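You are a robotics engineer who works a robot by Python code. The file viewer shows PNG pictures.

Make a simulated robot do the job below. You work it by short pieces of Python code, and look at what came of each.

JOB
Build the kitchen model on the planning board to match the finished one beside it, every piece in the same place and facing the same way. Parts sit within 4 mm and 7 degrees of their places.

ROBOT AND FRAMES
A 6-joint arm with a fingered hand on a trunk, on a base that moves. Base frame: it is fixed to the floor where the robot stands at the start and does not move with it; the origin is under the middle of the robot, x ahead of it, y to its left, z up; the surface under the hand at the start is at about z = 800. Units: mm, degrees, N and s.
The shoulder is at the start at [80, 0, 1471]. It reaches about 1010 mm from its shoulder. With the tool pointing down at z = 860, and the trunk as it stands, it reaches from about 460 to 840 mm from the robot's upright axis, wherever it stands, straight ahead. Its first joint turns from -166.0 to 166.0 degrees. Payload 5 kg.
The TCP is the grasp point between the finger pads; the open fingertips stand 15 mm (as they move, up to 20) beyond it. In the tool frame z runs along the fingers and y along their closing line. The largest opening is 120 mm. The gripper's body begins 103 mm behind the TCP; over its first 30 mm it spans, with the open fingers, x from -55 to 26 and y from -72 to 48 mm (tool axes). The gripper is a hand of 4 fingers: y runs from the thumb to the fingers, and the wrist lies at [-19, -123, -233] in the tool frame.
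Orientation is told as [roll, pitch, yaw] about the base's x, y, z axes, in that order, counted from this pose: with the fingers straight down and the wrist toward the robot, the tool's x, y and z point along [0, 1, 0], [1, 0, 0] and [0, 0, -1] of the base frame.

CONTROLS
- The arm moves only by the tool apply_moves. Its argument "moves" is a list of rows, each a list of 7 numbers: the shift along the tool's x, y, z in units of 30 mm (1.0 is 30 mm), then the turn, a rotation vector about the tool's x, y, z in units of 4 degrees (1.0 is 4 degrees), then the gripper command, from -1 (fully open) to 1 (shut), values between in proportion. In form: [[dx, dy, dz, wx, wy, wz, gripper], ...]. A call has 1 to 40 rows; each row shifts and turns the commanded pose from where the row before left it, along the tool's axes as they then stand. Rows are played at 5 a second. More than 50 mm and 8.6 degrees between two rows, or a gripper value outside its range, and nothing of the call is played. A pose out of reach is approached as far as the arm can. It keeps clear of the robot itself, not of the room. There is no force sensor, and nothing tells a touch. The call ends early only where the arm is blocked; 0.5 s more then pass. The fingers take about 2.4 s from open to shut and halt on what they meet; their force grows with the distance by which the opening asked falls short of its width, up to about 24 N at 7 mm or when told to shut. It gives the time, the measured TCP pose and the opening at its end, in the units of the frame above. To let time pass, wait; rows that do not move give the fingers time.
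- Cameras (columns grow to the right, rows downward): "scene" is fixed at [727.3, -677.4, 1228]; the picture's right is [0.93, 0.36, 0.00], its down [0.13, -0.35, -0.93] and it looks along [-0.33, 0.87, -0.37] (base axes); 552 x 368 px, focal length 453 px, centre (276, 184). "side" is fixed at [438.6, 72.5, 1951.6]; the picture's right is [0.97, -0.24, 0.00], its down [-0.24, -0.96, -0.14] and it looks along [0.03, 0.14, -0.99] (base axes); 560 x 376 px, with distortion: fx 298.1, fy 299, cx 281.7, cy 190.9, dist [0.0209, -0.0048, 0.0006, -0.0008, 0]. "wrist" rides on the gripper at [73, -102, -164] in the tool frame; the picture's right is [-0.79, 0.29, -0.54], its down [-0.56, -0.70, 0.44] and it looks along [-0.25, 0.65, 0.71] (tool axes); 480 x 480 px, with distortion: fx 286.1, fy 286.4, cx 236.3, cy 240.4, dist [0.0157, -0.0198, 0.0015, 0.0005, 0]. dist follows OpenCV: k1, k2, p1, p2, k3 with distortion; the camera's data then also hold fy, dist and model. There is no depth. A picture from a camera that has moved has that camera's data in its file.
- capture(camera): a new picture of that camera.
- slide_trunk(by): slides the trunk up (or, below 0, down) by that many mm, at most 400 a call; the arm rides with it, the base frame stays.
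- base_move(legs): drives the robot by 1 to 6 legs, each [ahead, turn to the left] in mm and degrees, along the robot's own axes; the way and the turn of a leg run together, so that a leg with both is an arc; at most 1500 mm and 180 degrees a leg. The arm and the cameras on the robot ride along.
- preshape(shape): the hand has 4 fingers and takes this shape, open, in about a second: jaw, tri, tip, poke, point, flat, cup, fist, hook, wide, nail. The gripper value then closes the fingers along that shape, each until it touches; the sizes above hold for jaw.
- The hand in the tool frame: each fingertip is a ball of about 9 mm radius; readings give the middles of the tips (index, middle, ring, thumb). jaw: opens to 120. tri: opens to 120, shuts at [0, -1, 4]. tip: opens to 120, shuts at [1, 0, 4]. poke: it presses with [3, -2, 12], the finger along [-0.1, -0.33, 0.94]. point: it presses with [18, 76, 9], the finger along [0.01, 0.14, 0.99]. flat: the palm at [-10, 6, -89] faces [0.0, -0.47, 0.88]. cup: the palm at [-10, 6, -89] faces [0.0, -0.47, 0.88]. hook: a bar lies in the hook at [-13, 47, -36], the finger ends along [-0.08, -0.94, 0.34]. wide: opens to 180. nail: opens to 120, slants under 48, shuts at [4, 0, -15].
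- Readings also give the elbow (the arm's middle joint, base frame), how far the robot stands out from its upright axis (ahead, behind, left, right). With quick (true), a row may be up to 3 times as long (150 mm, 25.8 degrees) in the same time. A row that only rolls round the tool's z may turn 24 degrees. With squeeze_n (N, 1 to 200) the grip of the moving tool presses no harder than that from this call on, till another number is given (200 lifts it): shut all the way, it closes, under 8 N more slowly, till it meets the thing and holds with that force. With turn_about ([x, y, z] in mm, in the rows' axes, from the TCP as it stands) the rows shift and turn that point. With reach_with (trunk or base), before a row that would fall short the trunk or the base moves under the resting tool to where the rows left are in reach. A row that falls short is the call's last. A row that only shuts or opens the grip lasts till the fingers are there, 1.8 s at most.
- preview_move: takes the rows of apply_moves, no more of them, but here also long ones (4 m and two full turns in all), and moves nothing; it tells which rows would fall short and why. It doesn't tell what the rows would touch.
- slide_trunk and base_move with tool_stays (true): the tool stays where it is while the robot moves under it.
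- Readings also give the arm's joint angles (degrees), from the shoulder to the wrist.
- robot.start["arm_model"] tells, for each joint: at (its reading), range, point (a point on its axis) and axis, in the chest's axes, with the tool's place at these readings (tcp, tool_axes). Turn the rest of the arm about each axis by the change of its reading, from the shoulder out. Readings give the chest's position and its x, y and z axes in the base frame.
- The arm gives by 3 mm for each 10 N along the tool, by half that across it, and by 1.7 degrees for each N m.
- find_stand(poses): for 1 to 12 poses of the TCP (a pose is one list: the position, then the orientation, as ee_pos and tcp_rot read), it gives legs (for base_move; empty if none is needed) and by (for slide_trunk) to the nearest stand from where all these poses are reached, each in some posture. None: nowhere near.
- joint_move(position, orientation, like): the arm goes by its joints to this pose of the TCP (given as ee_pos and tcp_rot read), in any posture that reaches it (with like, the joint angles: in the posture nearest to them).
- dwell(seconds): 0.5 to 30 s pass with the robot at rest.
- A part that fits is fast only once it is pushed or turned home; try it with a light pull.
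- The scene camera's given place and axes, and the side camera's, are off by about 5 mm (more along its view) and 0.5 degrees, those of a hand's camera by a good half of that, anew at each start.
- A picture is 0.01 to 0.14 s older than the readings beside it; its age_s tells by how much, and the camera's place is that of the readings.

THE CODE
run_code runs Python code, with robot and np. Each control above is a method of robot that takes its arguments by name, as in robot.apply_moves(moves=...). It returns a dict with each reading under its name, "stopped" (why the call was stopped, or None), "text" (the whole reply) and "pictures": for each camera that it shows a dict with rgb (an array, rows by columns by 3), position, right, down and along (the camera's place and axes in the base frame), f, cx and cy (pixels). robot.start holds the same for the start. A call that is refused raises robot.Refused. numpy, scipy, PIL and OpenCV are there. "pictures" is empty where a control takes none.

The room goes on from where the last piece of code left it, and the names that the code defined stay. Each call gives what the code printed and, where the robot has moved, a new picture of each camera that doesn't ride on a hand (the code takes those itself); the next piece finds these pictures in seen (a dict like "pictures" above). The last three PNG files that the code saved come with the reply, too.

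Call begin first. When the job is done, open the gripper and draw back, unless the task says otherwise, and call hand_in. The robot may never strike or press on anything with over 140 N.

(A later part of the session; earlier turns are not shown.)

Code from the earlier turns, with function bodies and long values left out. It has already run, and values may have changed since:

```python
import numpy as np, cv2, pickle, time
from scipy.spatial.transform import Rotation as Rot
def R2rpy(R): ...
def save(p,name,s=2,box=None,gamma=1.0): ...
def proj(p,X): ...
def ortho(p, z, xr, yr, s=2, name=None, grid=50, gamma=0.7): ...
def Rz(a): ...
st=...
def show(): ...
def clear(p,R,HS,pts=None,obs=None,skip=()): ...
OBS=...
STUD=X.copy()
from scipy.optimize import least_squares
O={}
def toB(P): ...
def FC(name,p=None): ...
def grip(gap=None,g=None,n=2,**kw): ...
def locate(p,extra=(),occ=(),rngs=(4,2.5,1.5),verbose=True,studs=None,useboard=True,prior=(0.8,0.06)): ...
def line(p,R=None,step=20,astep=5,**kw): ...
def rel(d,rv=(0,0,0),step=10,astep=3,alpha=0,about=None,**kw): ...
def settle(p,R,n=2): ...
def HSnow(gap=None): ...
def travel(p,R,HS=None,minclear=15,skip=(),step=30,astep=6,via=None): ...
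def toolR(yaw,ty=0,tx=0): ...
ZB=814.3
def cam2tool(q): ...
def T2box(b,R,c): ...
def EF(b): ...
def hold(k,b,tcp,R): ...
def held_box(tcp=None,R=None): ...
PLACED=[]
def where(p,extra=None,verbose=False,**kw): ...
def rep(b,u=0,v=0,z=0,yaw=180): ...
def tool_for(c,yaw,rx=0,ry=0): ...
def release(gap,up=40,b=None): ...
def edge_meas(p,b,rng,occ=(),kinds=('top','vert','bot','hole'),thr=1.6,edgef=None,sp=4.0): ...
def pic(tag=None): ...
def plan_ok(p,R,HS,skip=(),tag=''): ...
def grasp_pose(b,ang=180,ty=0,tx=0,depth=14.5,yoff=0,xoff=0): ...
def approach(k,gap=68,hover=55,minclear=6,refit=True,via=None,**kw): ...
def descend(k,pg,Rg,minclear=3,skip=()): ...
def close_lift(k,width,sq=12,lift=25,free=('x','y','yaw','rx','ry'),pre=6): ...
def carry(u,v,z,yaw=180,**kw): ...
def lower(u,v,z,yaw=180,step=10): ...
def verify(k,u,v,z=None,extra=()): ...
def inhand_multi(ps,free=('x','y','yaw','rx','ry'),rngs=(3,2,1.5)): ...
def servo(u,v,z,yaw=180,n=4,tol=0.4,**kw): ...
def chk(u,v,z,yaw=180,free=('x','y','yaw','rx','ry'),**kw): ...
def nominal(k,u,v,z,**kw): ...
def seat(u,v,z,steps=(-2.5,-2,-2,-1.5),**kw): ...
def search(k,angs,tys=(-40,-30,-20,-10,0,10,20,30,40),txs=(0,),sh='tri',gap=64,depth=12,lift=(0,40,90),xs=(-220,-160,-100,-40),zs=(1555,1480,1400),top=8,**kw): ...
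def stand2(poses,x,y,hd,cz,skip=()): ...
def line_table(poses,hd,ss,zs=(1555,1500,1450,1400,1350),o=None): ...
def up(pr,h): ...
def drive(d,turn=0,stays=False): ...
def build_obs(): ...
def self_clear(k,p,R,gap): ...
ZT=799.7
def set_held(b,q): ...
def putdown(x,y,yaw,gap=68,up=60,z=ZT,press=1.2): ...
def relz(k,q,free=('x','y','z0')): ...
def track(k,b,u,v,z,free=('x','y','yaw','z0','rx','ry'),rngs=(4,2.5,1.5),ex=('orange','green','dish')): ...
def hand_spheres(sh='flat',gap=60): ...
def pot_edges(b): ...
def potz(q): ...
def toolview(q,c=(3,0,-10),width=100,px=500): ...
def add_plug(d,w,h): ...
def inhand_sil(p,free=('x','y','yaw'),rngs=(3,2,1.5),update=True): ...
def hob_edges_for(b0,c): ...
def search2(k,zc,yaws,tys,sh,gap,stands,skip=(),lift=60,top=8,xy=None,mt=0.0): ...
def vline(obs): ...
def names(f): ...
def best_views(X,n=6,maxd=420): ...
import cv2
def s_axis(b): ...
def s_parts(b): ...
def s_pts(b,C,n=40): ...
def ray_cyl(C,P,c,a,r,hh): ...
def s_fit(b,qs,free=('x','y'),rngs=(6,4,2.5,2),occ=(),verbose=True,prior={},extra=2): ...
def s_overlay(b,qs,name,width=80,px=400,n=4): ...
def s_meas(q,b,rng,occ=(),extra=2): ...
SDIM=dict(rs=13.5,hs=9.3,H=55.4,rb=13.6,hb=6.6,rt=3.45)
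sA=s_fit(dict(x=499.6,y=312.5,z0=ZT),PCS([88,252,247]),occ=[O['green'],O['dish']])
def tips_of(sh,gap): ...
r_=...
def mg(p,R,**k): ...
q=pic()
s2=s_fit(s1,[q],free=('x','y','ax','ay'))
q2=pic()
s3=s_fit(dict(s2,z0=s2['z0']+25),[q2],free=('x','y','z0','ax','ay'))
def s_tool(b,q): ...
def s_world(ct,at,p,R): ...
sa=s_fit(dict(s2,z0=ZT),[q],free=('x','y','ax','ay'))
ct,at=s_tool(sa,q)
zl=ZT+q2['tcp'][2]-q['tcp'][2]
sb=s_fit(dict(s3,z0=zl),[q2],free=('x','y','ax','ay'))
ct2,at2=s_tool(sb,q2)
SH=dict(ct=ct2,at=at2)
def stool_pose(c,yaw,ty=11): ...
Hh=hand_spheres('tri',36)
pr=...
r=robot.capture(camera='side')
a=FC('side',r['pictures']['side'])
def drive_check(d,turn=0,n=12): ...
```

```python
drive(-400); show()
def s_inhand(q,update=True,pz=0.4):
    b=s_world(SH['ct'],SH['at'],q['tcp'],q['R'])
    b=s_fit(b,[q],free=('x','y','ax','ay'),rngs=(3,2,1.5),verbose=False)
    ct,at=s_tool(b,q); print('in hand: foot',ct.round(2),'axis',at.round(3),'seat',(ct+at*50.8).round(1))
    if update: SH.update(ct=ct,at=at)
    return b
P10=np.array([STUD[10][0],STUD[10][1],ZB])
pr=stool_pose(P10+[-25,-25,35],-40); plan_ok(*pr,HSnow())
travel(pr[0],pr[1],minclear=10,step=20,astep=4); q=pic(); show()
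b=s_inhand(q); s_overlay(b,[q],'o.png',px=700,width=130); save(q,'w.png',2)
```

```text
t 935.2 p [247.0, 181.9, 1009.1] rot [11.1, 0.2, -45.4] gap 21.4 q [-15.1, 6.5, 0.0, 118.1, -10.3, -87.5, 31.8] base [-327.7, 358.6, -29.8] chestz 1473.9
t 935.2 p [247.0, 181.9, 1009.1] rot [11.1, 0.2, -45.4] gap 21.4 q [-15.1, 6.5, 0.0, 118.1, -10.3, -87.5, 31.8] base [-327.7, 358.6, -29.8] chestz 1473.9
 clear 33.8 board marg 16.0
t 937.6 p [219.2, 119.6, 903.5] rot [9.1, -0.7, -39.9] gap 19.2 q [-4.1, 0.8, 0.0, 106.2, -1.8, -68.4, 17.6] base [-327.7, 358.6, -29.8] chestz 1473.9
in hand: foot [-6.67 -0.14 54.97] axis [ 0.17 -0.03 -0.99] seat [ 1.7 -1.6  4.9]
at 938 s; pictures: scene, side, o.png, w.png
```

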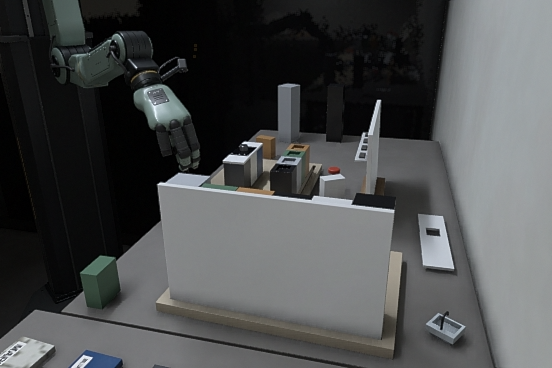

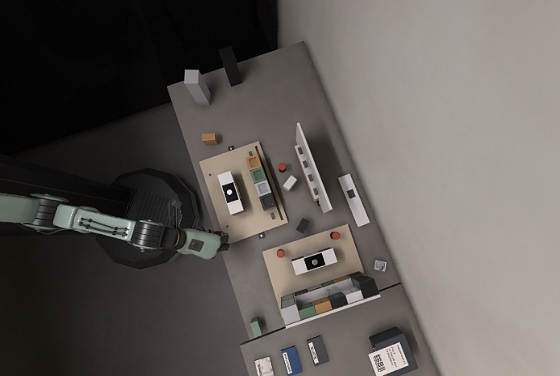

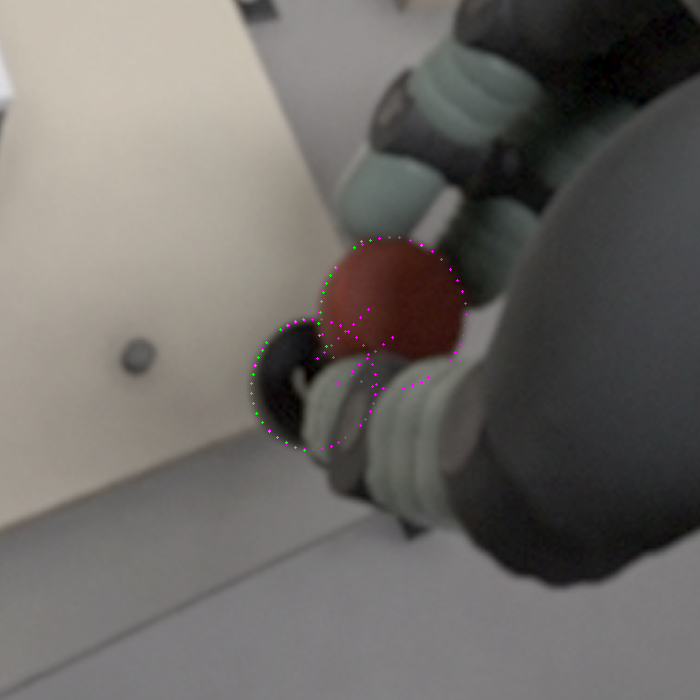

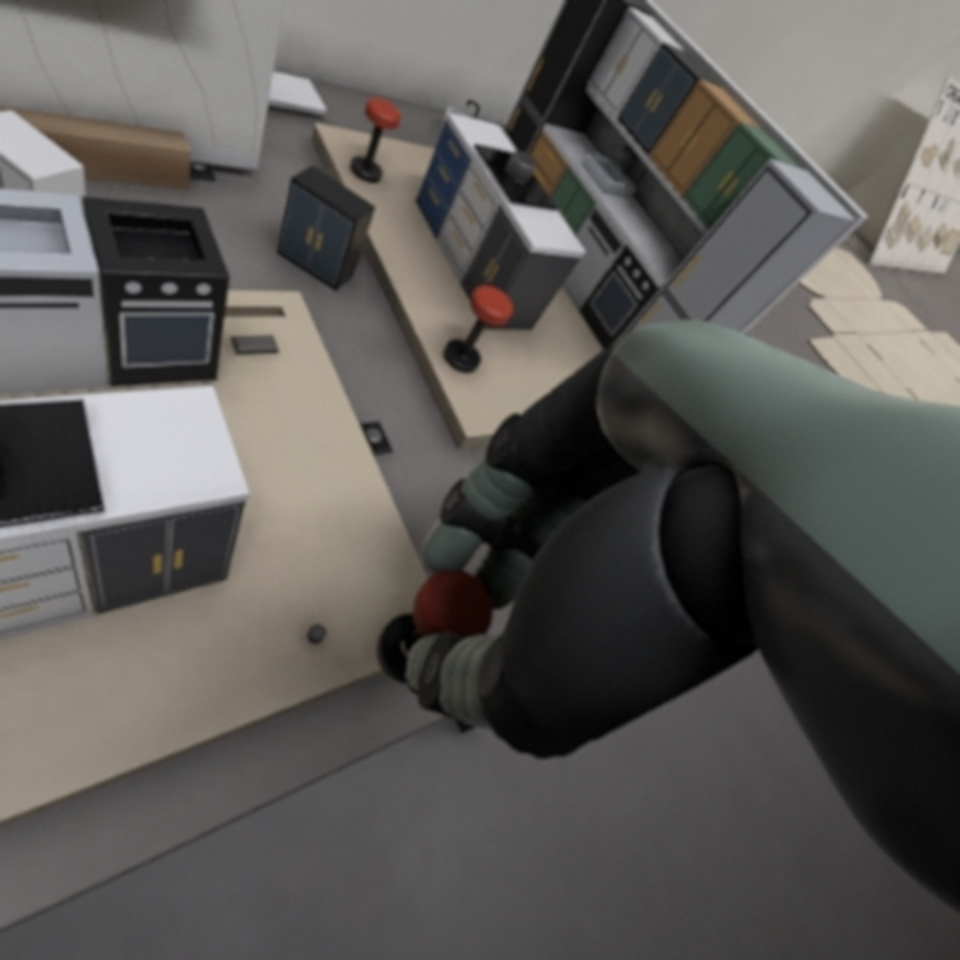

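```python
print(q['tips'],q['gap'])
def pin_fit(q,X,r=4.0,h=3.6):
    C=q['position']; lum=cv2.GaussianBlur(q['rgb'].astype(np.float32),(0,0),0.6).mean(2); x=np.array([X[0],X[1],r])
    def pts(x):
        c=np.array([x[0],x[1],ZB+h/2]); w=(c-C)/np.linalg.norm(c-C); a=np.array([0,0,1.]); e1=np.cross(w,a); e1/=np.linalg.norm(e1); e2=np.cross(w,e1); P=[];D=[]
        for t in (np.arange(24)+.5)*2*np.pi/24:
            d=e1*np.cos(t)+e2*np.sin(t); dp=d-a*(d@a); P.append(c+(x[2]-.6)*dp/np.linalg.norm(dp)+(h/2-.6)*np.sign(d@a)*a+.6*d); D.append(d)
        return np.array(P),np.array(D)
    for rng in (4,3,2):
        P,D=pts(x); uv=proj(q,P); N=proj(q,P+D)-uv; N/=np.linalg.norm(N,axis=1)[:,None]; s=np.arange(-rng-1,rng+1.01,.25); m=[]
        for i in range(len(P)):
            G=(uv[i]+s[:,None]*N[i]).astype(np.float32); pr=cv2.remap(lum,G[None,:,0],G[None,:,1],cv2.INTER_CUBIC)[0]; g=pr[8:]-pr[:-8]; ss=s[4:-4]; j=np.argmax(g); w=np.clip(g-.6*g[j],0,None)*(abs(ss-ss[j])<1.5); m.append(uv[i]+N[i]*(w*ss).sum()/w.sum())
        m=np.array(m); x=least_squares(lambda x:((proj(q,pts(x)[0])-m)*N).sum(1),x,loss='soft_l1',f_scale=.4).x
    return x
print('raw pin',pin_fit(q,STUD[10]).round(2),STUD[10])
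ql=locate(q,extra=[O[k] for k in PLACED],verbose=True); ql=ql[0] if isinstance(ql,tuple) else ql
print('located pin',pin_fit(ql,STUD[10]).round(2),(ql['position']-q['position']).round(2))
```

```text
[[12.0, 17.4, 5.1], [-11.3, 17.0, 4.3], [-32.6, -5.7, -77.9], [1.4, -20.5, 4.0]] 19.2
raw pin [245.21 147.37   4.18] [244.15 146.07 816.7 ]
locate n 370 e [-1.46 -1.71  0.09  0.   -0.12 -0.  ] mad 0.2
located pin [244.35 145.6    4.19] [-1.46 -1.71  0.09]
at 938 s; pictures: none, as the robot has not moved
```

```python
PIN={10:np.array([244.3,145.75,ZB]),9:np.array([STUD[9][0],STUD[9][1],ZB])}
def loc(q,verbose=False):
    ql=locate(q,extra=[O[k] for k in PLACED],verbose=verbose); return ql[0] if isinstance(ql,tuple) else ql
def s_where(q,update=True):
    b=s_inhand(q,update); ql=loc(q); 
    Rc=lambda p:np.c_[p['right'],p['down'],p['along']]
    dR=Rc(ql)@Rc(q).T; c=ql['position']+dR@(np.array([b['x'],b['y'],b['z0']])-q['position']); a=dR@s_axis(b)
    return c,a,b
def s_servo(T,n=3,tol=0.35):
    for i in range(n):
        q=pic(); c,a,b=s_where(q); e=T-c; rv=np.cross(a,[0,0,1.]); print('  err',e.round(2),'tilt',np.degrees(rv).round(1),'gap',q['gap'])
        if np.abs(e[:2]).max()<tol and abs(e[2])<1 and np.degrees(np.linalg.norm(rv))<1.2: break
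        if i==n-1: break
        Rn=Rot.from_rotvec(rv*(1 if np.degrees(np.linalg.norm(rv))>0.8 else 0)).as_matrix()@st.cR
        line(st.cp+e+st.cR@SH['ct']-Rn@SH['ct'],Rn,step=6,alpha=0)
    return q,b,e
pr=stool_pose(np.array([245.2,147.4,ZB+8]),-40); line(pr[0]+[0,0,14],pr[1],step=12); line(pr[0],pr[1],step=8)
q,b,e=s_servo(PIN[10]+[0,0,6.5],n=4); show(); s_overlay(b,[q],'o.png',px=700,width=110)
```

```text
in hand: foot [-6.37 -1.13 55.06] axis [ 0.16  0.01 -0.99] seat [ 1.6 -0.7  4.9]
  err [ 1.   -1.23 -0.85] tilt [-1.9 -1.4  0. ] gap 21.1
in hand: foot [-6.26 -0.83 55.08] axis [ 0.16 -0.01 -0.99] seat [ 1.8 -1.1  4.9]
  err [ 0.08 -0.62 -0.65] tilt [ 0.5  0.8 -0. ] gap 20.8
in hand: foot [-6.23 -0.81 55.08] axis [ 0.16 -0.01 -0.99] seat [ 1.8 -1.2  4.9]
  err [-0.59  0.33  0.5 ] tilt [ 0.2  0.2 -0. ] gap 20.7
in hand: foot [-6.25 -0.85 55.08] axis [ 0.16 -0.01 -0.99] seat [ 1.8 -1.1  4.9]
  err [-0.27 -0.64 -0.56] tilt [ 0.2  0.1 -0. ] gap 20.7
t 943.3 p [244.2, 144.9, 876.5] rot [8.8, 0.1, -40.0] gap 20.7 q [-9.1, 2.7, 0.0, 99.8, -5.3, -65.1, 23.2] base [-327.7, 358.6, -29.8] chestz 1473.9
at 943 s; pictures: scene, side, o.png
```

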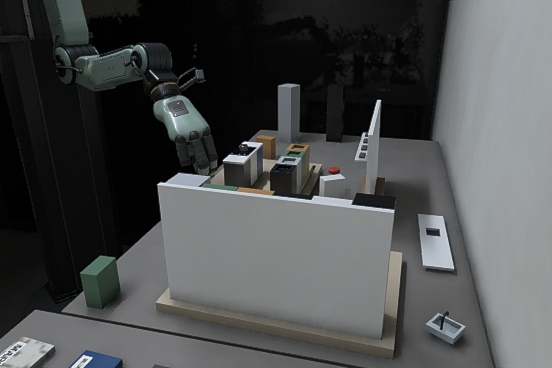

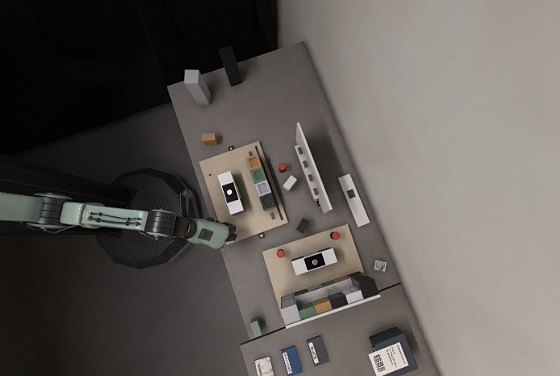

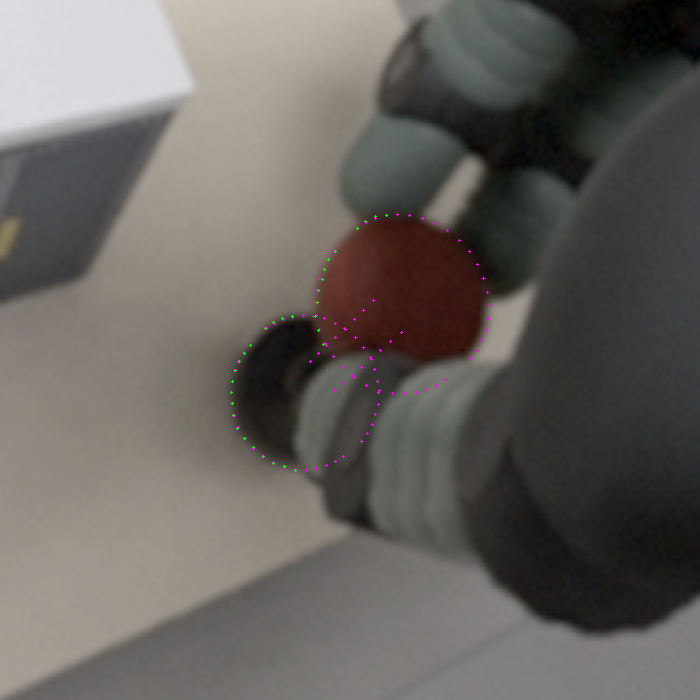

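```python
for dz,g in ((-2.6,0.5),(-2.2,0.4),(-2.3,0.0)):
    rel([e[0]*g,e[1]*g,dz],step=2); q=pic(); c,a,b=s_where(q,update=False); e=PIN[10]-c; print(' err',e.round(2),'tilt',np.degrees(np.cross(a,[0,0,1.])).round(1),'cmd z',st.cp[2].round(1),'read',q['tcp'][2].round(1),q['gap'])
s_overlay(b,[q],'o.png',px=700,width=110)
```

```text
in hand: foot [-6.35 -1.18 55.07] axis [ 0.15  0.01 -0.99] seat [ 1.4 -0.4  4.9]
 err [-0.04 -0.47 -4.07] tilt [-0.8 -0.6  0. ] cmd z 874.3 read 874.2 20.7
in hand: foot [-5.95 -2.3  55.13] axis [ 0.15  0.02 -0.99] seat [ 1.7 -1.1  4.9]
 err [ 0.22 -0.2  -2.36] tilt [-1.2 -1.   0. ] cmd z 872.1 read 873.0 20.7
in hand: foot [-6.36 -1.59 55.06] axis [ 0.16  0.01 -0.99] seat [ 1.6 -1.   4.9]
 err [ 0.   -0.01 -0.64] tilt [-0.5 -0.5  0. ] cmd z 869.8 read 870.4 20.7
at 947 s; pictures: scene, side, o.png
```

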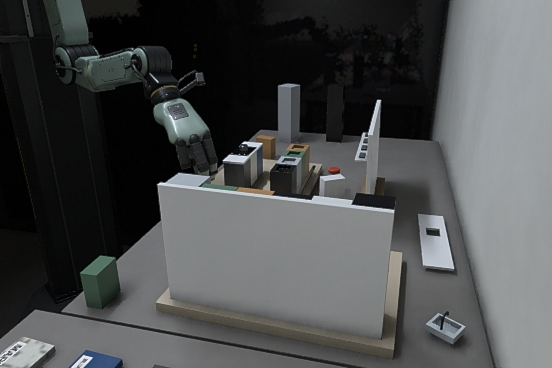

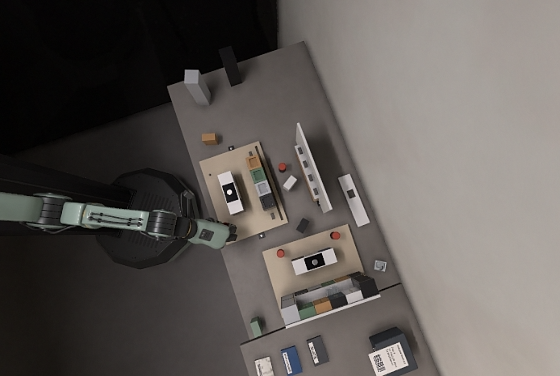

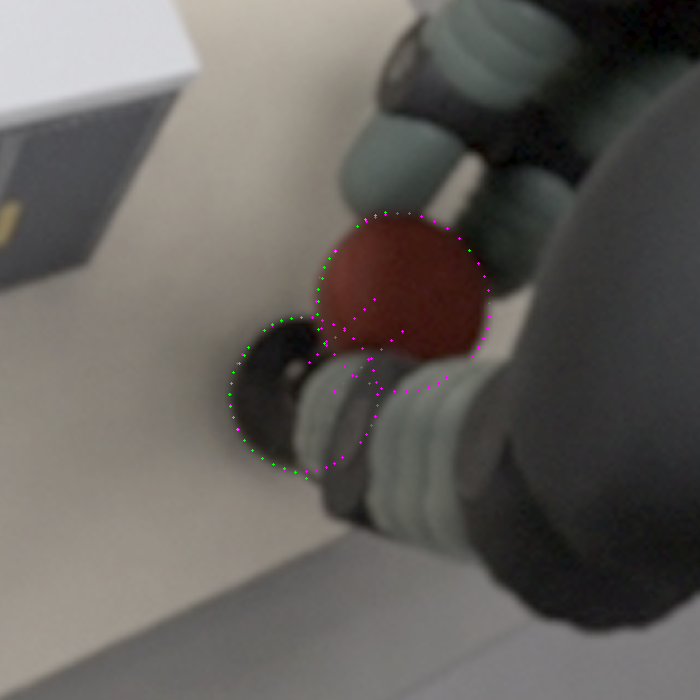

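```python
rel([0,0,-0.7],step=2)
grip(30,n=2); grip(44); st.held=None
rel([0,0,30],step=8); qa=pic(); rel([-20,-25,30],step=12); qb=pic(); show()
s=s_fit(dict(x=PIN[10][0],y=PIN[10][1],z0=ZB),[loc(qa),loc(qb)],free=('x','y','z0','ax','ay'),prior=dict(z0=3))
s0=s_fit(dict(x=PIN[10][0],y=PIN[10][1],z0=ZB),[loc(qa),loc(qb)],free=('x','y'))
s_overlay(s0,[loc(qa),loc(qb)],'o.png',px=600,width=100)
O['stoolB'].update(x=s0['x'],y=s0['y'],z0=ZB); build_obs(); print(toB(np.array([s0['x'],s0['y'],ZB])))
```

```text
t 953.3 p [226.7, 120.3, 929.6] rot [8.8, 0.2, -40.0] gap 42.7 q [-4.5, 3.0, 0.0, 108.5, -2.1, -73.8, 17.9] base [-327.7, 358.6, -29.8] chestz 1473.8
{'x': 244.96, 'y': 145.37, 'z0': 812.94, 'ax': 0.19, 'ay': -0.12} n [46, 64] mad 0.14
{'x': 244.72, 'y': 145.73} n [45, 64] mad 0.13
Traceback (most recent call last):
  File "code123", line 7, in <module>
    O['stoolB'].update(x=s0['x'],y=s0['y'],z0=ZB); build_obs(); print(toB(np.array([s0['x'],s0['y'],ZB])))
    ~^^^^^^^^^^
KeyError: 'stoolB'
at 953 s; pictures: scene, side, o.png
```

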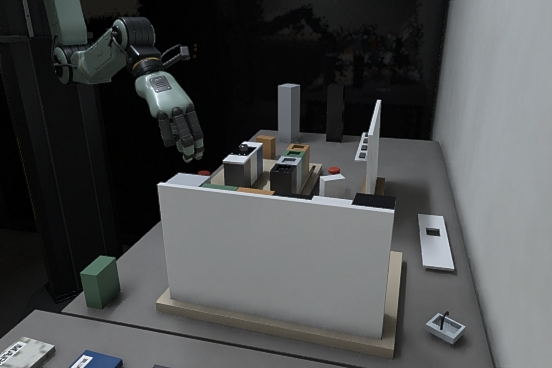

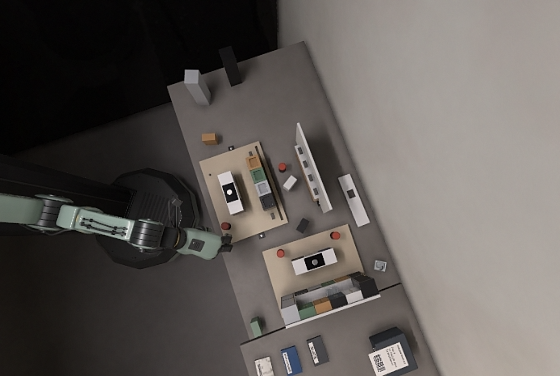

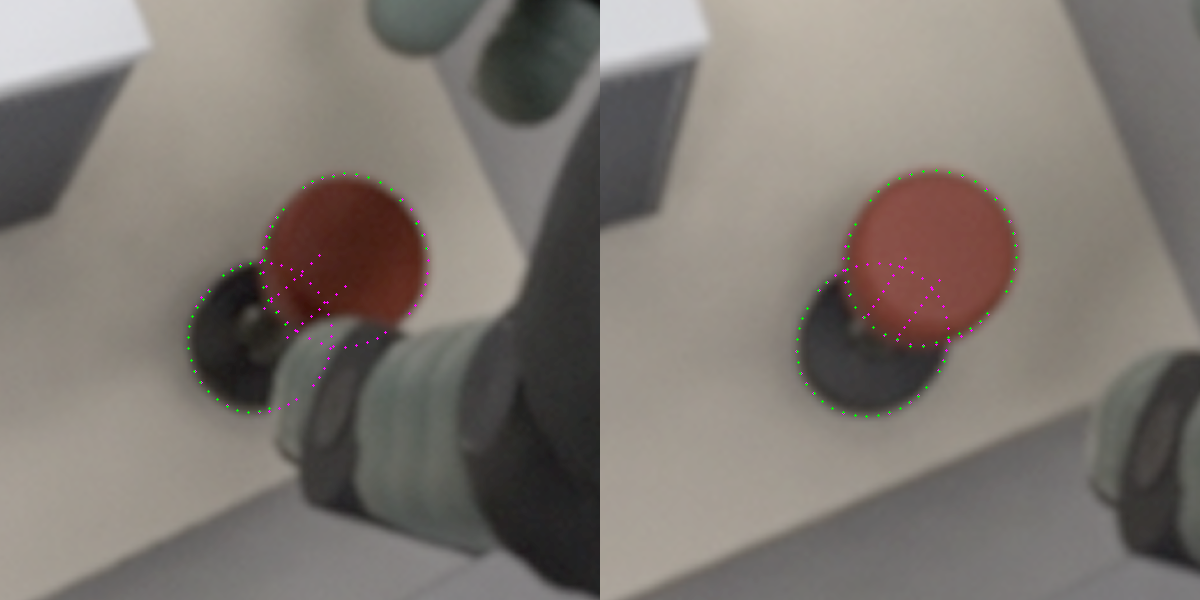

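```python
O['stoolB']=dict(x=s0['x'],y=s0['y'],yaw=0.,d=27,w=27,h=55.4,z0=ZB); build_obs()
H44=hand_spheres('tri',42)
for ty in (-11,0,11):
    a=[];b_=[]
    for yaw in range(-105,106,15):
        R=toolR(yaw,ty); p=np.array([sA['x'],sA['y'],850.6])-R@np.array([0,0,4.5])
        c=min([clear(p+[0,0,h],R,H44,skip=('stoolA','table')) for h in (0,40,80)],key=lambda t:t[0]); a.append('%d:%.0f/%.0f'%(yaw,c[0],min(mg(p,R),mg(p+[0,0,90],R))))
        p=PIN[9]+[0,0,50.9]-R@np.array([0,0,4.5]); c=clear(p,R,H44,skip=('board','table')); b_.append('%d:%.0f/%.0f'%(yaw,c[0],min(mg(p,R),mg(p+[0,0,50],R))))
    print(ty,'pick ',' '.join(a)); print(ty,'place',' '.join(b_))
```

```text
-11 pick  -105:3/-99 -90:-2/-99 -75:3/-99 -60:6/-99 -45:-1/-99 -30:-6/-99 -15:-7/-99 0:-5/16 15:-1/18 30:2/10 45:4/-99 60:7/-99 75:13/-99 90:14/-99 105:9/-99
-11 place -105:23/-10 -90:12/-5 -75:2/2 -60:-6/9 -45:-1/17 -30:-1/19 -15:1/15 0:7/13 15:14/12 30:19/13 45:21/15 60:26/18 75:32/21 90:30/13 105:22/6
0 pick  -105:4/-99 -90:4/-99 -75:4/-99 -60:7/-99 -45:4/-99 -30:1/6 -15:-3/17 0:-3/16 15:-3/-99 30:-2/-99 45:-3/-99 60:-3/-99 75:0/-99 90:7/-99 105:8/-99
0 place -105:27/-6 -90:17/1 -75:8/8 -60:-0/16 -45:-2/17 -30:1/14 -15:-2/12 0:4/12 15:12/13 30:10/16 45:11/20 60:18/21 75:25/14 90:27/7 105:18/1
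11 pick  -105:9/-99 -90:7/-99 -75:5/-99 -60:7/-99 -45:3/19 -30:3/24 -15:1/21 0:-2/1 15:-6/-99 30:-8/-99 45:-12/-99 60:-15/-99 75:-15/-99 90:-12/-99 105:-15/-99
11 place -105:27/-0 -90:19/7 -75:11/16 -60:4/15 -45:-1/12 -30:2/10 -15:-5/10 0:-2/12 15:5/16 30:1/20 45:2/22 60:9/15 75:17/9 90:21/3 105:12/-2
at 953 s; pictures: none, as the robot has not moved
```

```python
H40=hand_spheres('tri',40)
for ty in (-16,-11,-5):
    a=[]
    for yaw in range(66,112,6):
        R=toolR(yaw,ty); p=np.array([sA['x'],sA['y'],850.6])-R@np.array([0,0,4.5])
        c=min([clear(p+[0,0,h],R,H40,skip=('stoolA','table')) for h in (0,40,80,120)],key=lambda t:t[0]); c2=min([clear(p+[0,0,h],R,H40,skip=('stoolA','table','w_white')) for h in (0,40,80,120)],key=lambda t:t[0]); a.append('%d:%.0f%s/%.0f%s'%(yaw,c[0],c[1][:3],c2[0],c2[1][:3]))
    print(ty,' '.join(a))
Ht=hand_spheres('tip',64); Hd=hand_spheres('tip',42)
for ang,Hx in ((90,Ht),(-90,Ht),(0,Hd),(180,Hd)):
    a=[]
    for ty in (-30,-20,-10,0,10,20,30):
        p,R=grasp_pose(O['w_white'],ang=ang,ty=ty,depth=12)
        c=min([clear(p+[0,0,h],R,Hx,skip=('w_white','table')) for h in (0,40,80,120)],key=lambda t:t[0]); a.append('%d:%.0f%s'%(ty,c[0],c[1][:3]))
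    print('w_white ang',ang,'yaw %.0f'%R2rpy(R)[2],' '.join(a))
R=toolR(84,-11); p=np.array([sA['x'],sA['y'],850.6])-R@np.array([0,0,4.5])
for hd in (-29.8,0,25,49):
    print('heading',hd)
    for xy in ((-200,250),(-150,200),(-100,150),(-50,100),(-100,300),(-50,250),(0,200),(-200,100)):
        print(xy,[None if (r_:=stand2(up((p,R),110),xy[0],xy[1],hd,cz)) is None else (round(r_[0]),round(r_[1])) for cz in (1555,1474,1400)],end='; ')
    print()
```

```text
-16 66:14led/14led 72:17led/17led 78:20w_w/20led 84:17w_w/24led 90:15w_w/26led 96:13w_w/27led 102:11w_w/29led 108:9w_w/26ora
-11 66:9led/9led 72:12led/12led 78:15led/15led 84:17w_w/18led 90:14w_w/21led 96:12w_w/23led 102:10w_w/24led 108:9w_w/26led
-5 66:3led/3led 72:5led/5led 78:8led/8led 84:10led/10led 90:13w_w/14led 96:12w_w/17led 102:10w_w/19led 108:9w_w/19led
w_white ang 90 yaw 38 -30:6led -20:1led -10:-4led 0:-10led 10:-16led 20:-22led 30:-33led
w_white ang -90 yaw -142 -30:-50pan -20:-36pan -10:-21pan 0:-14pan 10:-4pan 20:-1pan 30:-2dis
w_white ang 0 yaw 128 -30:12dis -20:20sto -10:9pan 0:-14pan 10:-36pan 20:-42pan 30:-47led
w_white ang 180 yaw -52 -30:-27led -20:-14led -10:1led 0:12led 10:19sto 20:18ove 30:9ove
heading -29.8
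(-200, 250) [None, (25, 105), (16, 105)]; (-150, 200) [(34, 105), (24, 105), (15, 105)]; (-100, 150) [(32, 105), (24, 105), (15, 99)]; (-50, 100) [(27, 105), (25, 105), (15, 95)]; (-100, 300) [(25, 105), (15, 105), (6, 86)]; (-50, 250) [(24, 105), (15, 105), (6, 80)]; (0, 200) [(17, 105), (17, 105), (7, 78)]; (-200, 100) [None, (34, 105), (25, 105)]; 
heading 0
(-200, 250) [(10, 105), (22, 105), (14, 105)]; (-150, 200) [(31, 105), (21, 105), (12, 101)]; (-100, 150) [(30, 105), (21, 105), (12, 94)]; (-50, 100) [(24, 105), (22, 105), (12, 87)]; (-100, 300) [(22, 105), (12, 105), (3, 82)]; (-50, 250) [(22, 105), (12, 105), (3, 73)]; (0, 200) [(16, 105), (14, 105), (4, 74)]; (-200, 100) [None, (31, 105), (22, 105)]; 
heading 25
(-200, 250) [None, (21, 105), (13, 105)]; (-150, 200) [(30, 105), (19, 105), (11, 100)]; (-100, 150) [(30, 105), (19, 105), (10, 93)]; (-50, 100) [(24, 105), (20, 105), (10, 85)]; (-100, 300) [(20, 105), (10, 105), (2, 86)]; (-50, 250) [(20, 105), (10, 105), (1, 73)]; (0, 200) [(17, 105), (11, 105), (2, 69)]; (-200, 100) [None, (29, 105), (20, 105)]; 
heading 49
(-200, 250) [None, (23, 105), (14, 105)]; (-150, 200) [(26, 105), (19, 105), (11, 105)]; (-100, 150) [(29, 105), (19, 105), (10, 94)]; (-50, 100) [(26, 105), (19, 105), (10, 88)]; (-100, 300) [(21, 105), (11, 105), (3, 93)]; (-50, 250) [(20, 105), (10, 105), (1, 77)]; (0, 200) [(20, 105), (10, 105), (1, 69)]; (-200, 100) [None, (30, 105), (21, 105)];
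at 953 s; pictures: none, as the robot has not moved
```

```python
travel(np.array([300,250,1010.]),toolR(20,0),minclear=15); print(drive_check(150)); drive(150)
grip(40)
Rg=toolR(83,-12); pg=np.array([sA['x'],sA['y'],850.6])-Rg@np.array([0,0,4.5]); H=HSnow()
for h in (0,40,80,120): plan_ok(pg+[0,0,h],Rg,H,skip=('stoolA',))
travel(pg+[-10,0,120],Rg,minclear=14); q1=pic()
travel(pg+[0,0,45],Rg,minclear=12,step=15); settle(pg+[0,0,45],Rg); q2=pic(); show()
s1=s_fit(sA,[q1]); s2=s_fit(sA,[q2]); s_fit(sA,[loc(q2,True)]); s_overlay(s2,[q1,q2],'o.png'); save(q2,'w.png',2)
```

```text
(np.float64(90.71616634727164), 'pot')
t 959.4 p [431.4, 175.7, 1007.6] rot [-0.2, 0.1, 19.7] gap 42.7 q [-13.5, 17.2, 0.0, 104.4, 20.4, -90.2, -29.9] base [-197.0, 285.3, -29.4] chestz 1473.3
 clear 17.0 w_white marg 38.8
 clear 19.9 ledge marg 32.9
 clear 33.0 ledge marg 27.6
 clear 45.1 ledge marg 22.6
t 967.6 p [498.7, 313.3, 899.1] rot [-12.1, 0.1, 82.7] gap 40.1 q [-24.5, 30.7, 0.0, 63.8, 36.8, -82.6, -92.7] base [-197.0, 285.3, -29.4] chestz 1473.3
{'x': 500.02, 'y': 310.9} n [70] mad 0.17
{'x': 499.42, 'y': 310.34} n [73] mad 0.16
locate n 246 e [ 0.56  0.76 -0.54  0.18 -0.    0.06] mad 0.21
{'x': 499.75, 'y': 311.79} n [73] mad 0.23
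at 968 s; pictures: scene, side, o.png, w.png
```

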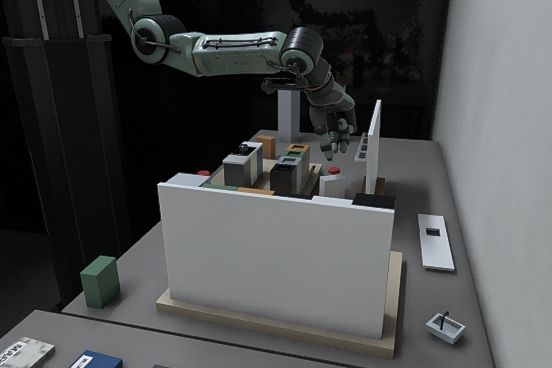

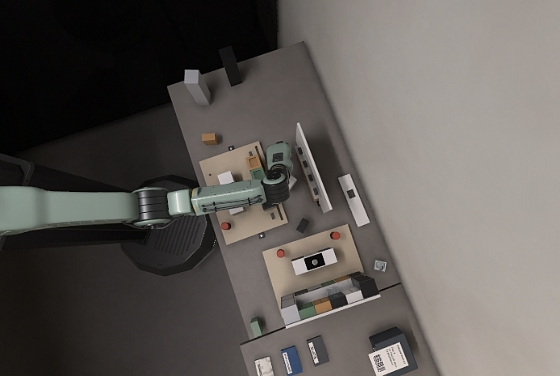

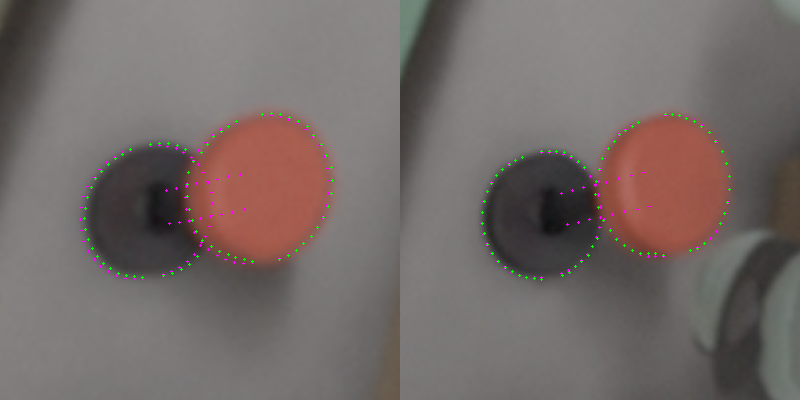

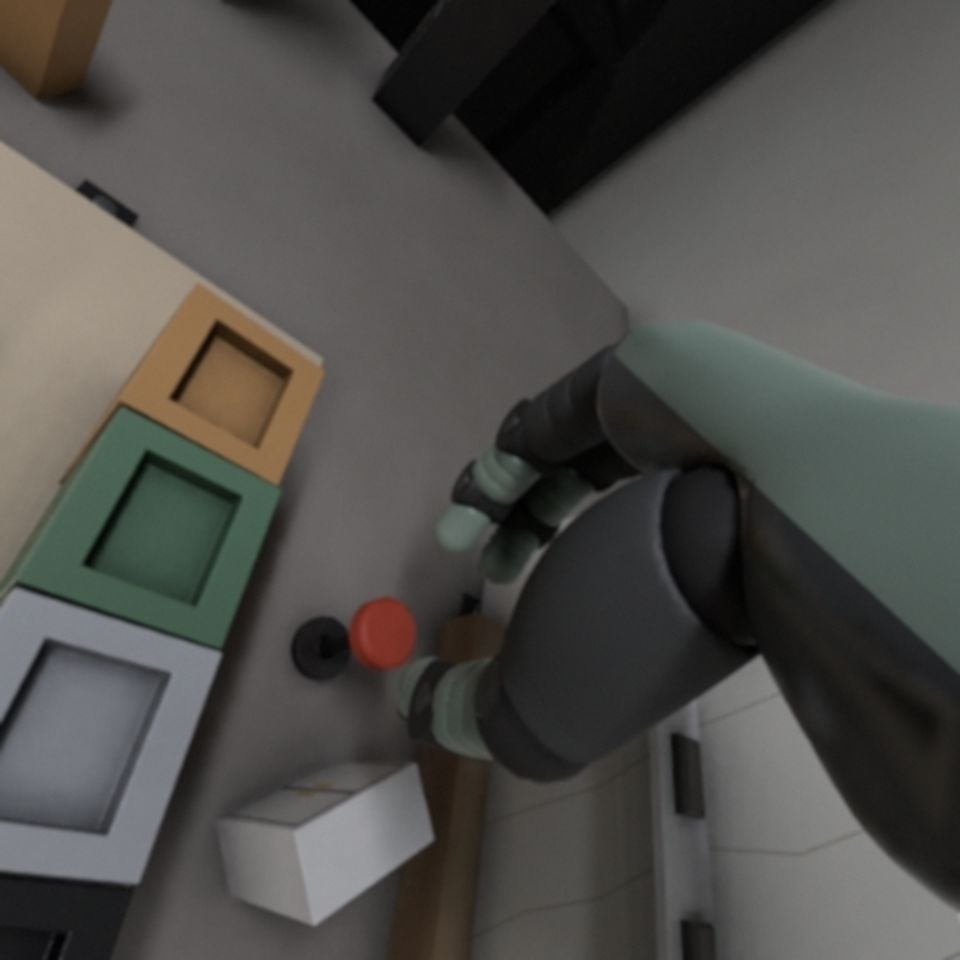

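```python
pg=np.array([499.5,310.6,850.6])-Rg@np.array([0.7,-0.3,4.5])
line(pg+[0,0,20],Rg,step=10); line(pg,Rg,step=6); settle(pg,Rg); q=pic()
s1=s_fit(s2,[q],free=('x','y'))
cs=np.array([s1['x'],s1['y'],s1['z0']+50.8]); ctl=(cs-q['tcp'])@q['R']; print('seat in tool',ctl.round(1))
assert abs(ctl[0]-0.7)<2 and abs(ctl[1])<2.5 and abs(ctl[2]-4.5)<1.6
grip(32); grip(g=1,squeeze_n=5,n=4); q=pic(); show(); print(np.round(q['tips'],1).tolist())
sa=s_fit(s1,[q],free=('x','y','ax','ay')); ct,at=s_tool(sa,q); SH=dict(ct=ct,at=at); print(ct.round(2),at.round(3))
hold('stoolA',dict(O['stoolA'],x=sa['x'],y=sa['y'],z0=ZT),q['tcp'],q['R']); build_obs()
rel([0,0,8],step=4); rel([0,0,22],step=8); q2=pic(); show(); print(np.round(q2['tips'],1).tolist())
b=s_inhand(q2); s_overlay(b,[q2],'o2.png',px=600,width=100)
```

```text
{'x': 500.46, 'y': 311.02} n [64] mad 0.18
seat in tool [-0.8  0.2  5.2]
t 975.7 p [498.1, 311.3, 856.2] rot [-11.7, -0.3, 82.8] gap 22.1 q [-24.1, 31.9, 0.0, 54.3, 38.1, -76.4, -98.1] base [-197.0, 285.3, -29.4] chestz 1473.3
[[10.5, 19.5, 5.2], [-11.0, 21.3, 5.0], [-33.4, -5.7, -73.0], [1.2, -19.2, 3.1]]
{'x': 501.63, 'y': 310.2, 'ax': -1.0, 'ay': 0.95} n [50] mad 0.09
[ 8.35 -0.67 55.29] [-0.18  0.02 -0.98]
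t 978.0 p [498.7, 310.9, 884.5] rot [-11.7, -0.3, 82.8] gap 20.4 q [-24.1, 31.1, 0.0, 60.6, 37.4, -80.8, -94.6] base [-197.0, 285.3, -29.4] chestz 1473.3
[[10.5, 19.5, 5.2], [-11.0, 21.3, 5.0], [-33.2, -6.5, -74.7], [1.2, -20.1, 3.1]]
in hand: foot [ 7.96 -0.47 55.38] axis [-0.18  0.01 -0.98] seat [-1.2 -0.2  5.4]
at 978 s; pictures: scene, side, o2.png
```

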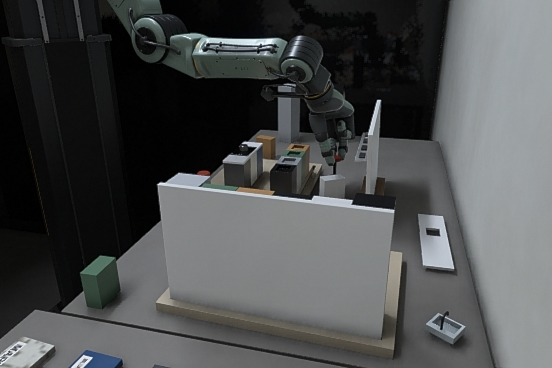

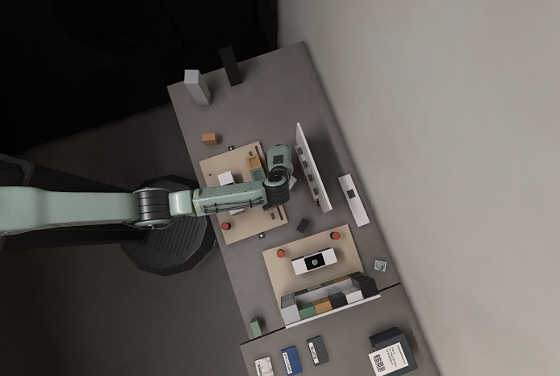

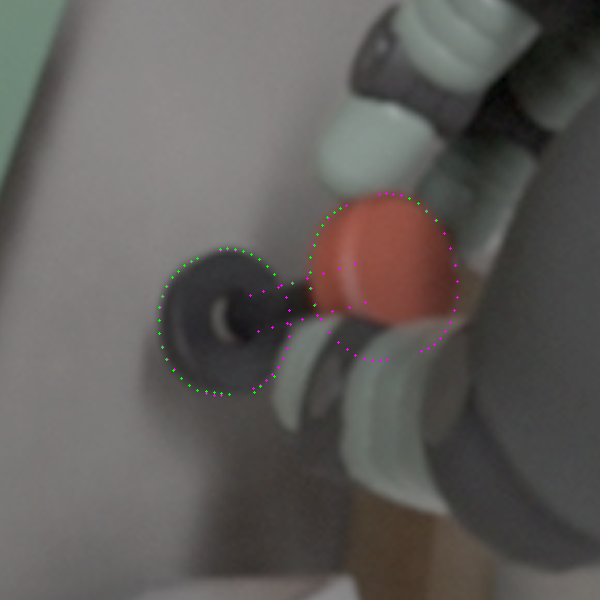

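```python
line(st.cp+[-8,0,60],st.cR,step=15)
travel(np.array([440,330,990.]),toolR(76,-12),minclear=12,step=20,astep=4); print(drive_check(-150)); drive(-150)
pr=stool_pose(PIN[9]+[15,35,45],76,ty=-12); plan_ok(*pr,HSnow())
travel(pr[0],pr[1],minclear=10,step=20,astep=4); q=pic(); show()
b=s_inhand(q); ql=loc(q,True)
print('raw pin',(rp:=pin_fit(q,STUD[9]-(ql['position']-q['position']))).round(2),'located',(lp:=pin_fit(ql,STUD[9])).round(2),STUD[9])
save(q,'w.png',2)
```

```text
(np.float64(46.39451516407121), 'orange')
t 983.9 p [306.6, 403.2, 989.3] rot [-12.2, 0.3, 75.7] gap 23.4 q [-26.4, 21.5, 0.0, 94.2, 34.0, -95.1, -73.8] base [-327.7, 361.4, -29.5] chestz 1472.7
 clear 43.9 board marg 23.7
t 986.1 p [235.7, 392.1, 915.2] rot [-10.2, -0.2, 76.3] gap 23.4 q [-23.8, 10.4, 0.0, 97.5, 35.4, -91.6, -79.3] base [-327.7, 361.4, -29.5] chestz 1472.7
in hand: foot [ 6.97 -0.35 55.55] axis [-0.19  0.   -0.98] seat [-2.6 -0.2  5.7]
locate n 244 e [-1.75  1.23 -1.18 -0.03 -0.11 -0.1 ] mad 0.24
raw pin [224.23 354.81   4.21] located [222.55 355.57   4.19] [222.57 355.32 816.4 ]
at 986 s; pictures: scene, side, w.png
```

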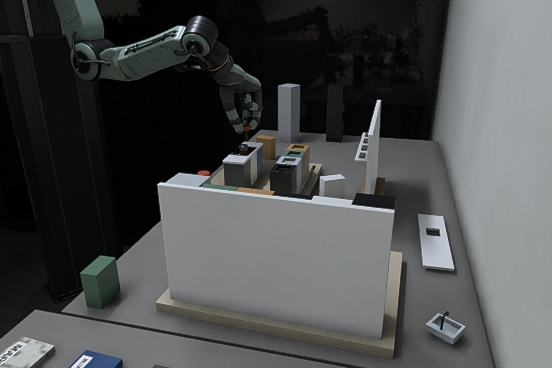

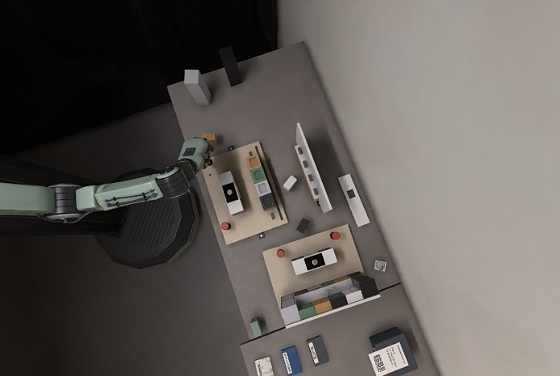

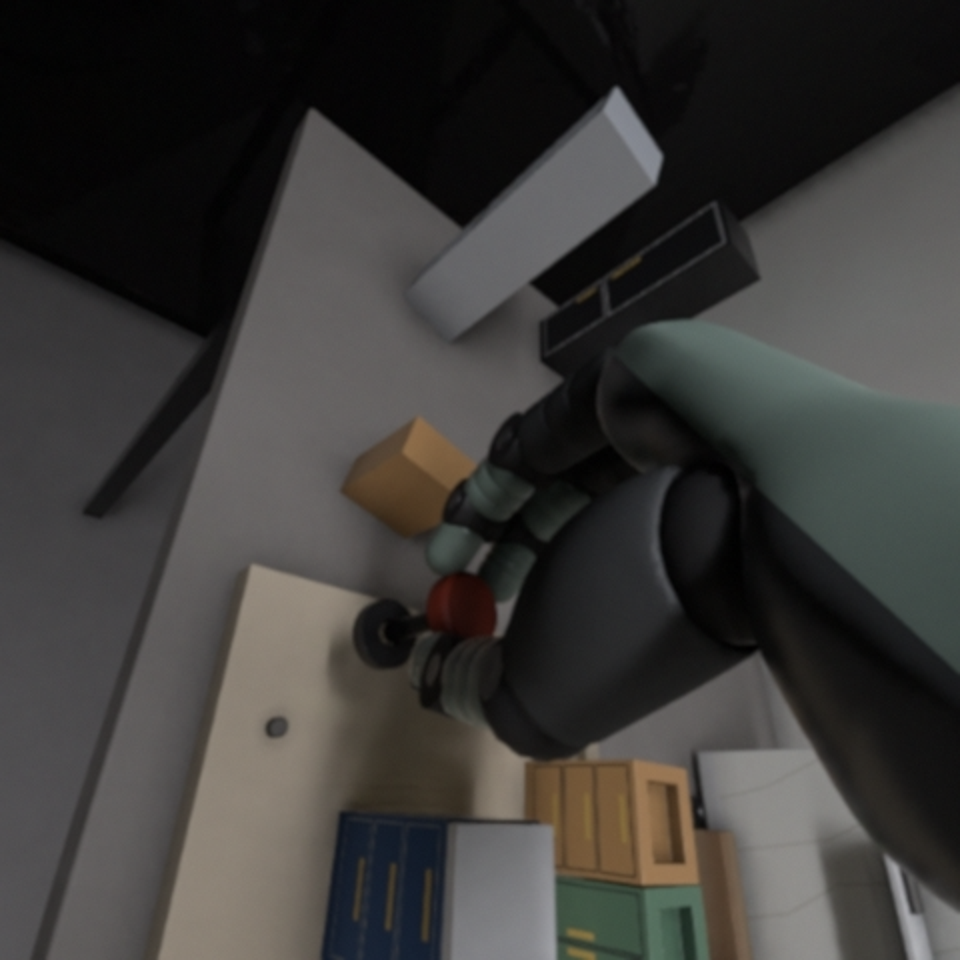

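```python
PIN[9]=np.array([222.55,355.5,ZB])
pr=stool_pose(np.array([224.2,354.9,ZB+8]),76,ty=-12); print(plan_ok(*pr,HSnow(),skip=('board',)))
line(pr[0]+[0,0,20],pr[1],step=12); q=pic(); c,a,b=s_where(q); print((PIN[9]-c).round(2)); 
line(pr[0],pr[1],step=8)
q,b,e=s_servo(PIN[9]+[0,0,6.5],n=4); show(); loc(q,True); s_overlay(b,[q],'o.png',px=700,width=110)
```

```text
clear 21.5 table marg 22.9
(np.float64(21.46213131100393), (array([-19.27,   7.88,   0.  ,  94.57,  36.36, -89.14, -86.12]), np.True_, np.float64(22.882270474991035), array([[-260.47,  319.98, 1577.8 ],
       [-260.48,  320.  , 1472.8 ],
       [-244.  ,  316.96, 1351.82],
       [-167.75,  303.19, 1074.89],
       [ -55.03,  282.6 , 1060.46],
       [ 166.96,  242.08, 1110.36],
       [ 187.34,  280.55, 1055.57]])))
in hand: foot [ 7.22  0.35 55.51] axis [-0.19 -0.01 -0.98] seat [-2.7 -0.1  5.7]
[ -0.31  -2.47 -27.7 ]
in hand: foot [ 7.53  0.02 55.45] axis [-0.2  -0.   -0.98] seat [-2.8 -0.2  5.7]
  err [-1.05 -1.34 -0.64] tilt [-0.4 -0.6  0. ] gap 23.0
in hand: foot [ 7.49  0.06 55.46] axis [-0.2  -0.01 -0.98] seat [-2.6 -0.3  5.7]
  err [-0.57 -0.14 -0.45] tilt [-0.6 -0.3  0. ] gap 23.0
in hand: foot [ 7.42  0.05 55.47] axis [-0.19 -0.   -0.98] seat [-2.4 -0.1  5.6]
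  err [0.24 0.24 0.69] tilt [-0.2 -0.1  0. ] gap 23.0
t 991.1 p [220.8, 354.2, 876.4] rot [-11.0, 0.0, 75.9] gap 23.0 q [-19.0, 7.7, 0.0, 94.5, 36.3, -89.0, -86.5] base [-327.7, 361.4, -29.5] chestz 1472.7
locate n 249 e [-1.42  1.87 -0.61  0.02 -0.09 -0.22] mad 0.25
at 991 s; pictures: scene, side, o.png
```

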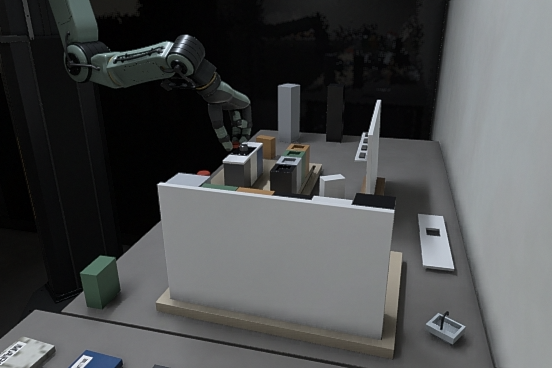

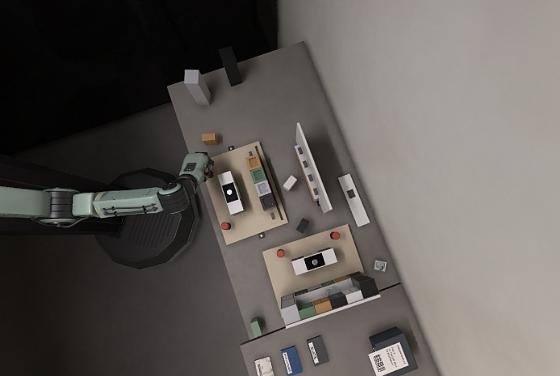

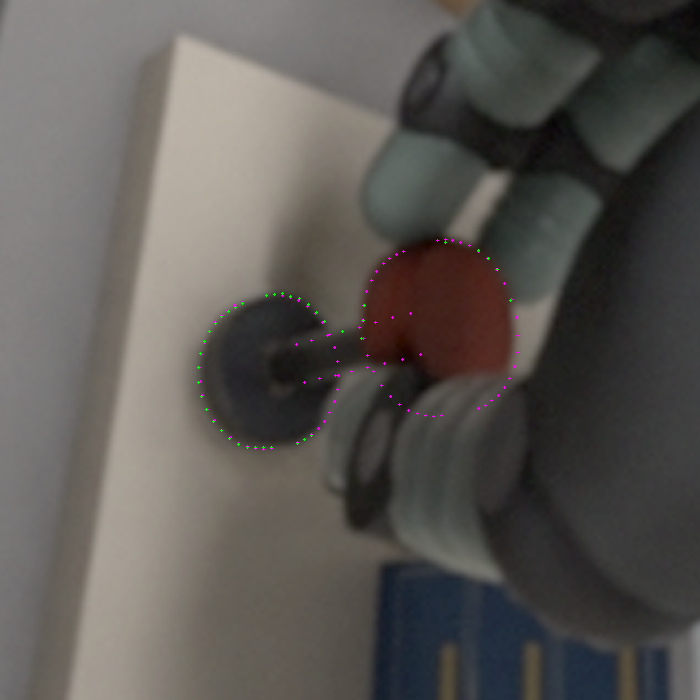

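```python
for dz,g in ((-2.2,0.4),(-2.1,0.3),(-1.8,0.0)):
    rel([e[0]*g,e[1]*g,dz],step=2); q=pic(); c,a,b=s_where(q,update=False); e=PIN[9]-c; print(' err',e.round(2),'tilt',np.degrees(np.cross(a,[0,0,1.])).round(1),'cmd z',st.cp[2].round(1),'read',q['tcp'][2].round(1),q['gap'])
s_overlay(b,[q],'o.png',px=700,width=110)
```

```text
in hand: foot [ 7.56  0.25 55.45] axis [-0.18 -0.01 -0.98] seat [-1.8 -0.2  5.5]
 err [ 0.56 -0.81 -3.93] tilt [-0.5  0.6  0. ] cmd z 874.9 read 875.7 21.7
in hand: foot [ 7.37  0.12 55.48] axis [-0.18 -0.01 -0.98] seat [-2.  -0.4  5.6]
 err [ 0.37 -0.6  -1.97] tilt [-0.5  0.5  0. ] cmd z 872.8 read 873.3 21.7
in hand: foot [ 7.66  0.41 55.43] axis [-0.19 -0.01 -0.98] seat [-2.1 -0.2  5.6]
 err [ 0.08 -0.12  0.11] tilt [-0.7  0.2  0. ] cmd z 871.0 read 871.5 21.7
at 995 s; pictures: scene, side, o.png
```

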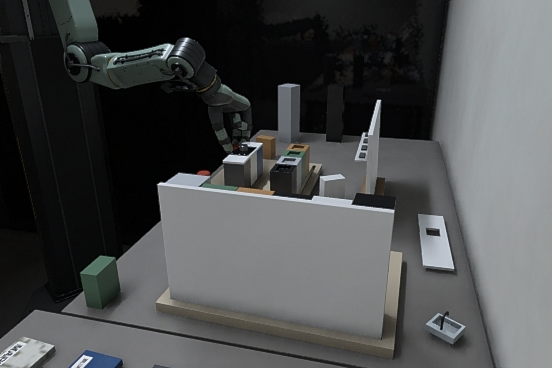

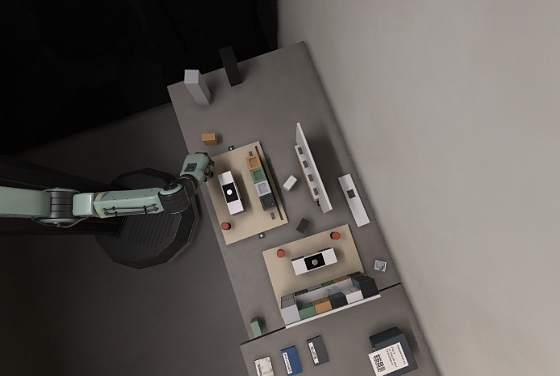

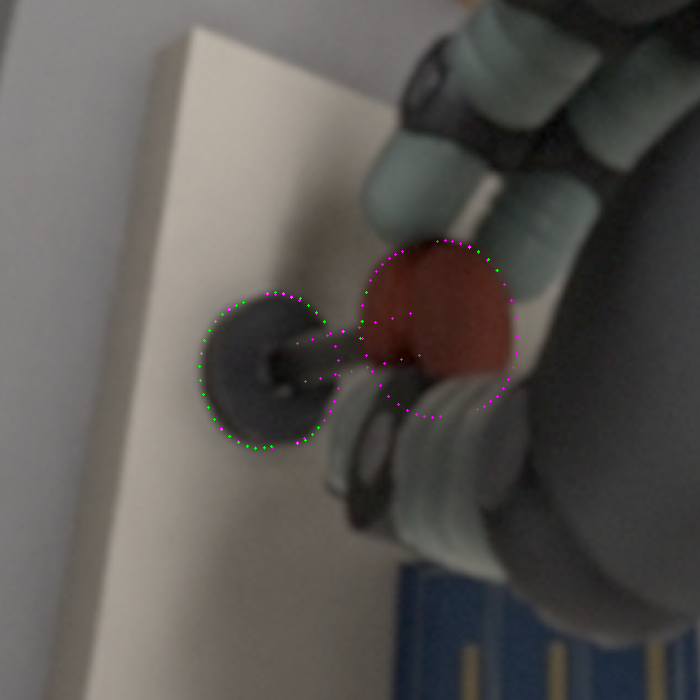

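```python
rel([0,0,-0.3],step=2)
grip(30,n=2); grip(42); st.held=None
rel([0,0,30],step=8); qa=pic(); rel([0,15,45],step=12); qb=pic(); show()
s=s_fit(dict(x=PIN[9][0],y=PIN[9][1],z0=ZB),[loc(qa),loc(qb)],free=('x','y','z0','ax','ay'),prior=dict(z0=3))
s0=s_fit(dict(x=PIN[9][0],y=PIN[9][1],z0=ZB),[loc(qa),loc(qb)],free=('x','y'))
s_overlay(s0,[loc(qa),loc(qb)],'o.png',px=600,width=100)
O['stoolA']=dict(x=s0['x'],y=s0['y'],yaw=0.,d=27,w=27,h=55.4,z0=ZB); build_obs(); print(toB(np.array([s0['x'],s0['y'],ZB])))
```

```text
t 1000.9 p [218.3, 370.4, 945.3] rot [-11.0, 0.0, 75.9] gap 42.0 q [-21.0, 9.1, 0.0, 104.5, 36.1, -97.0, -78.2] base [-327.7, 361.4, -29.5] chestz 1472.7
{'x': 222.8, 'y': 355.79, 'z0': 812.62, 'ax': 0.1, 'ay': -0.03} n [66, 70] mad 0.19
{'x': 221.92, 'y': 355.32} n [64, 70] mad 0.20
[-176.06  104.96  814.3 ]
at 1001 s; pictures: scene, side, o.png
```

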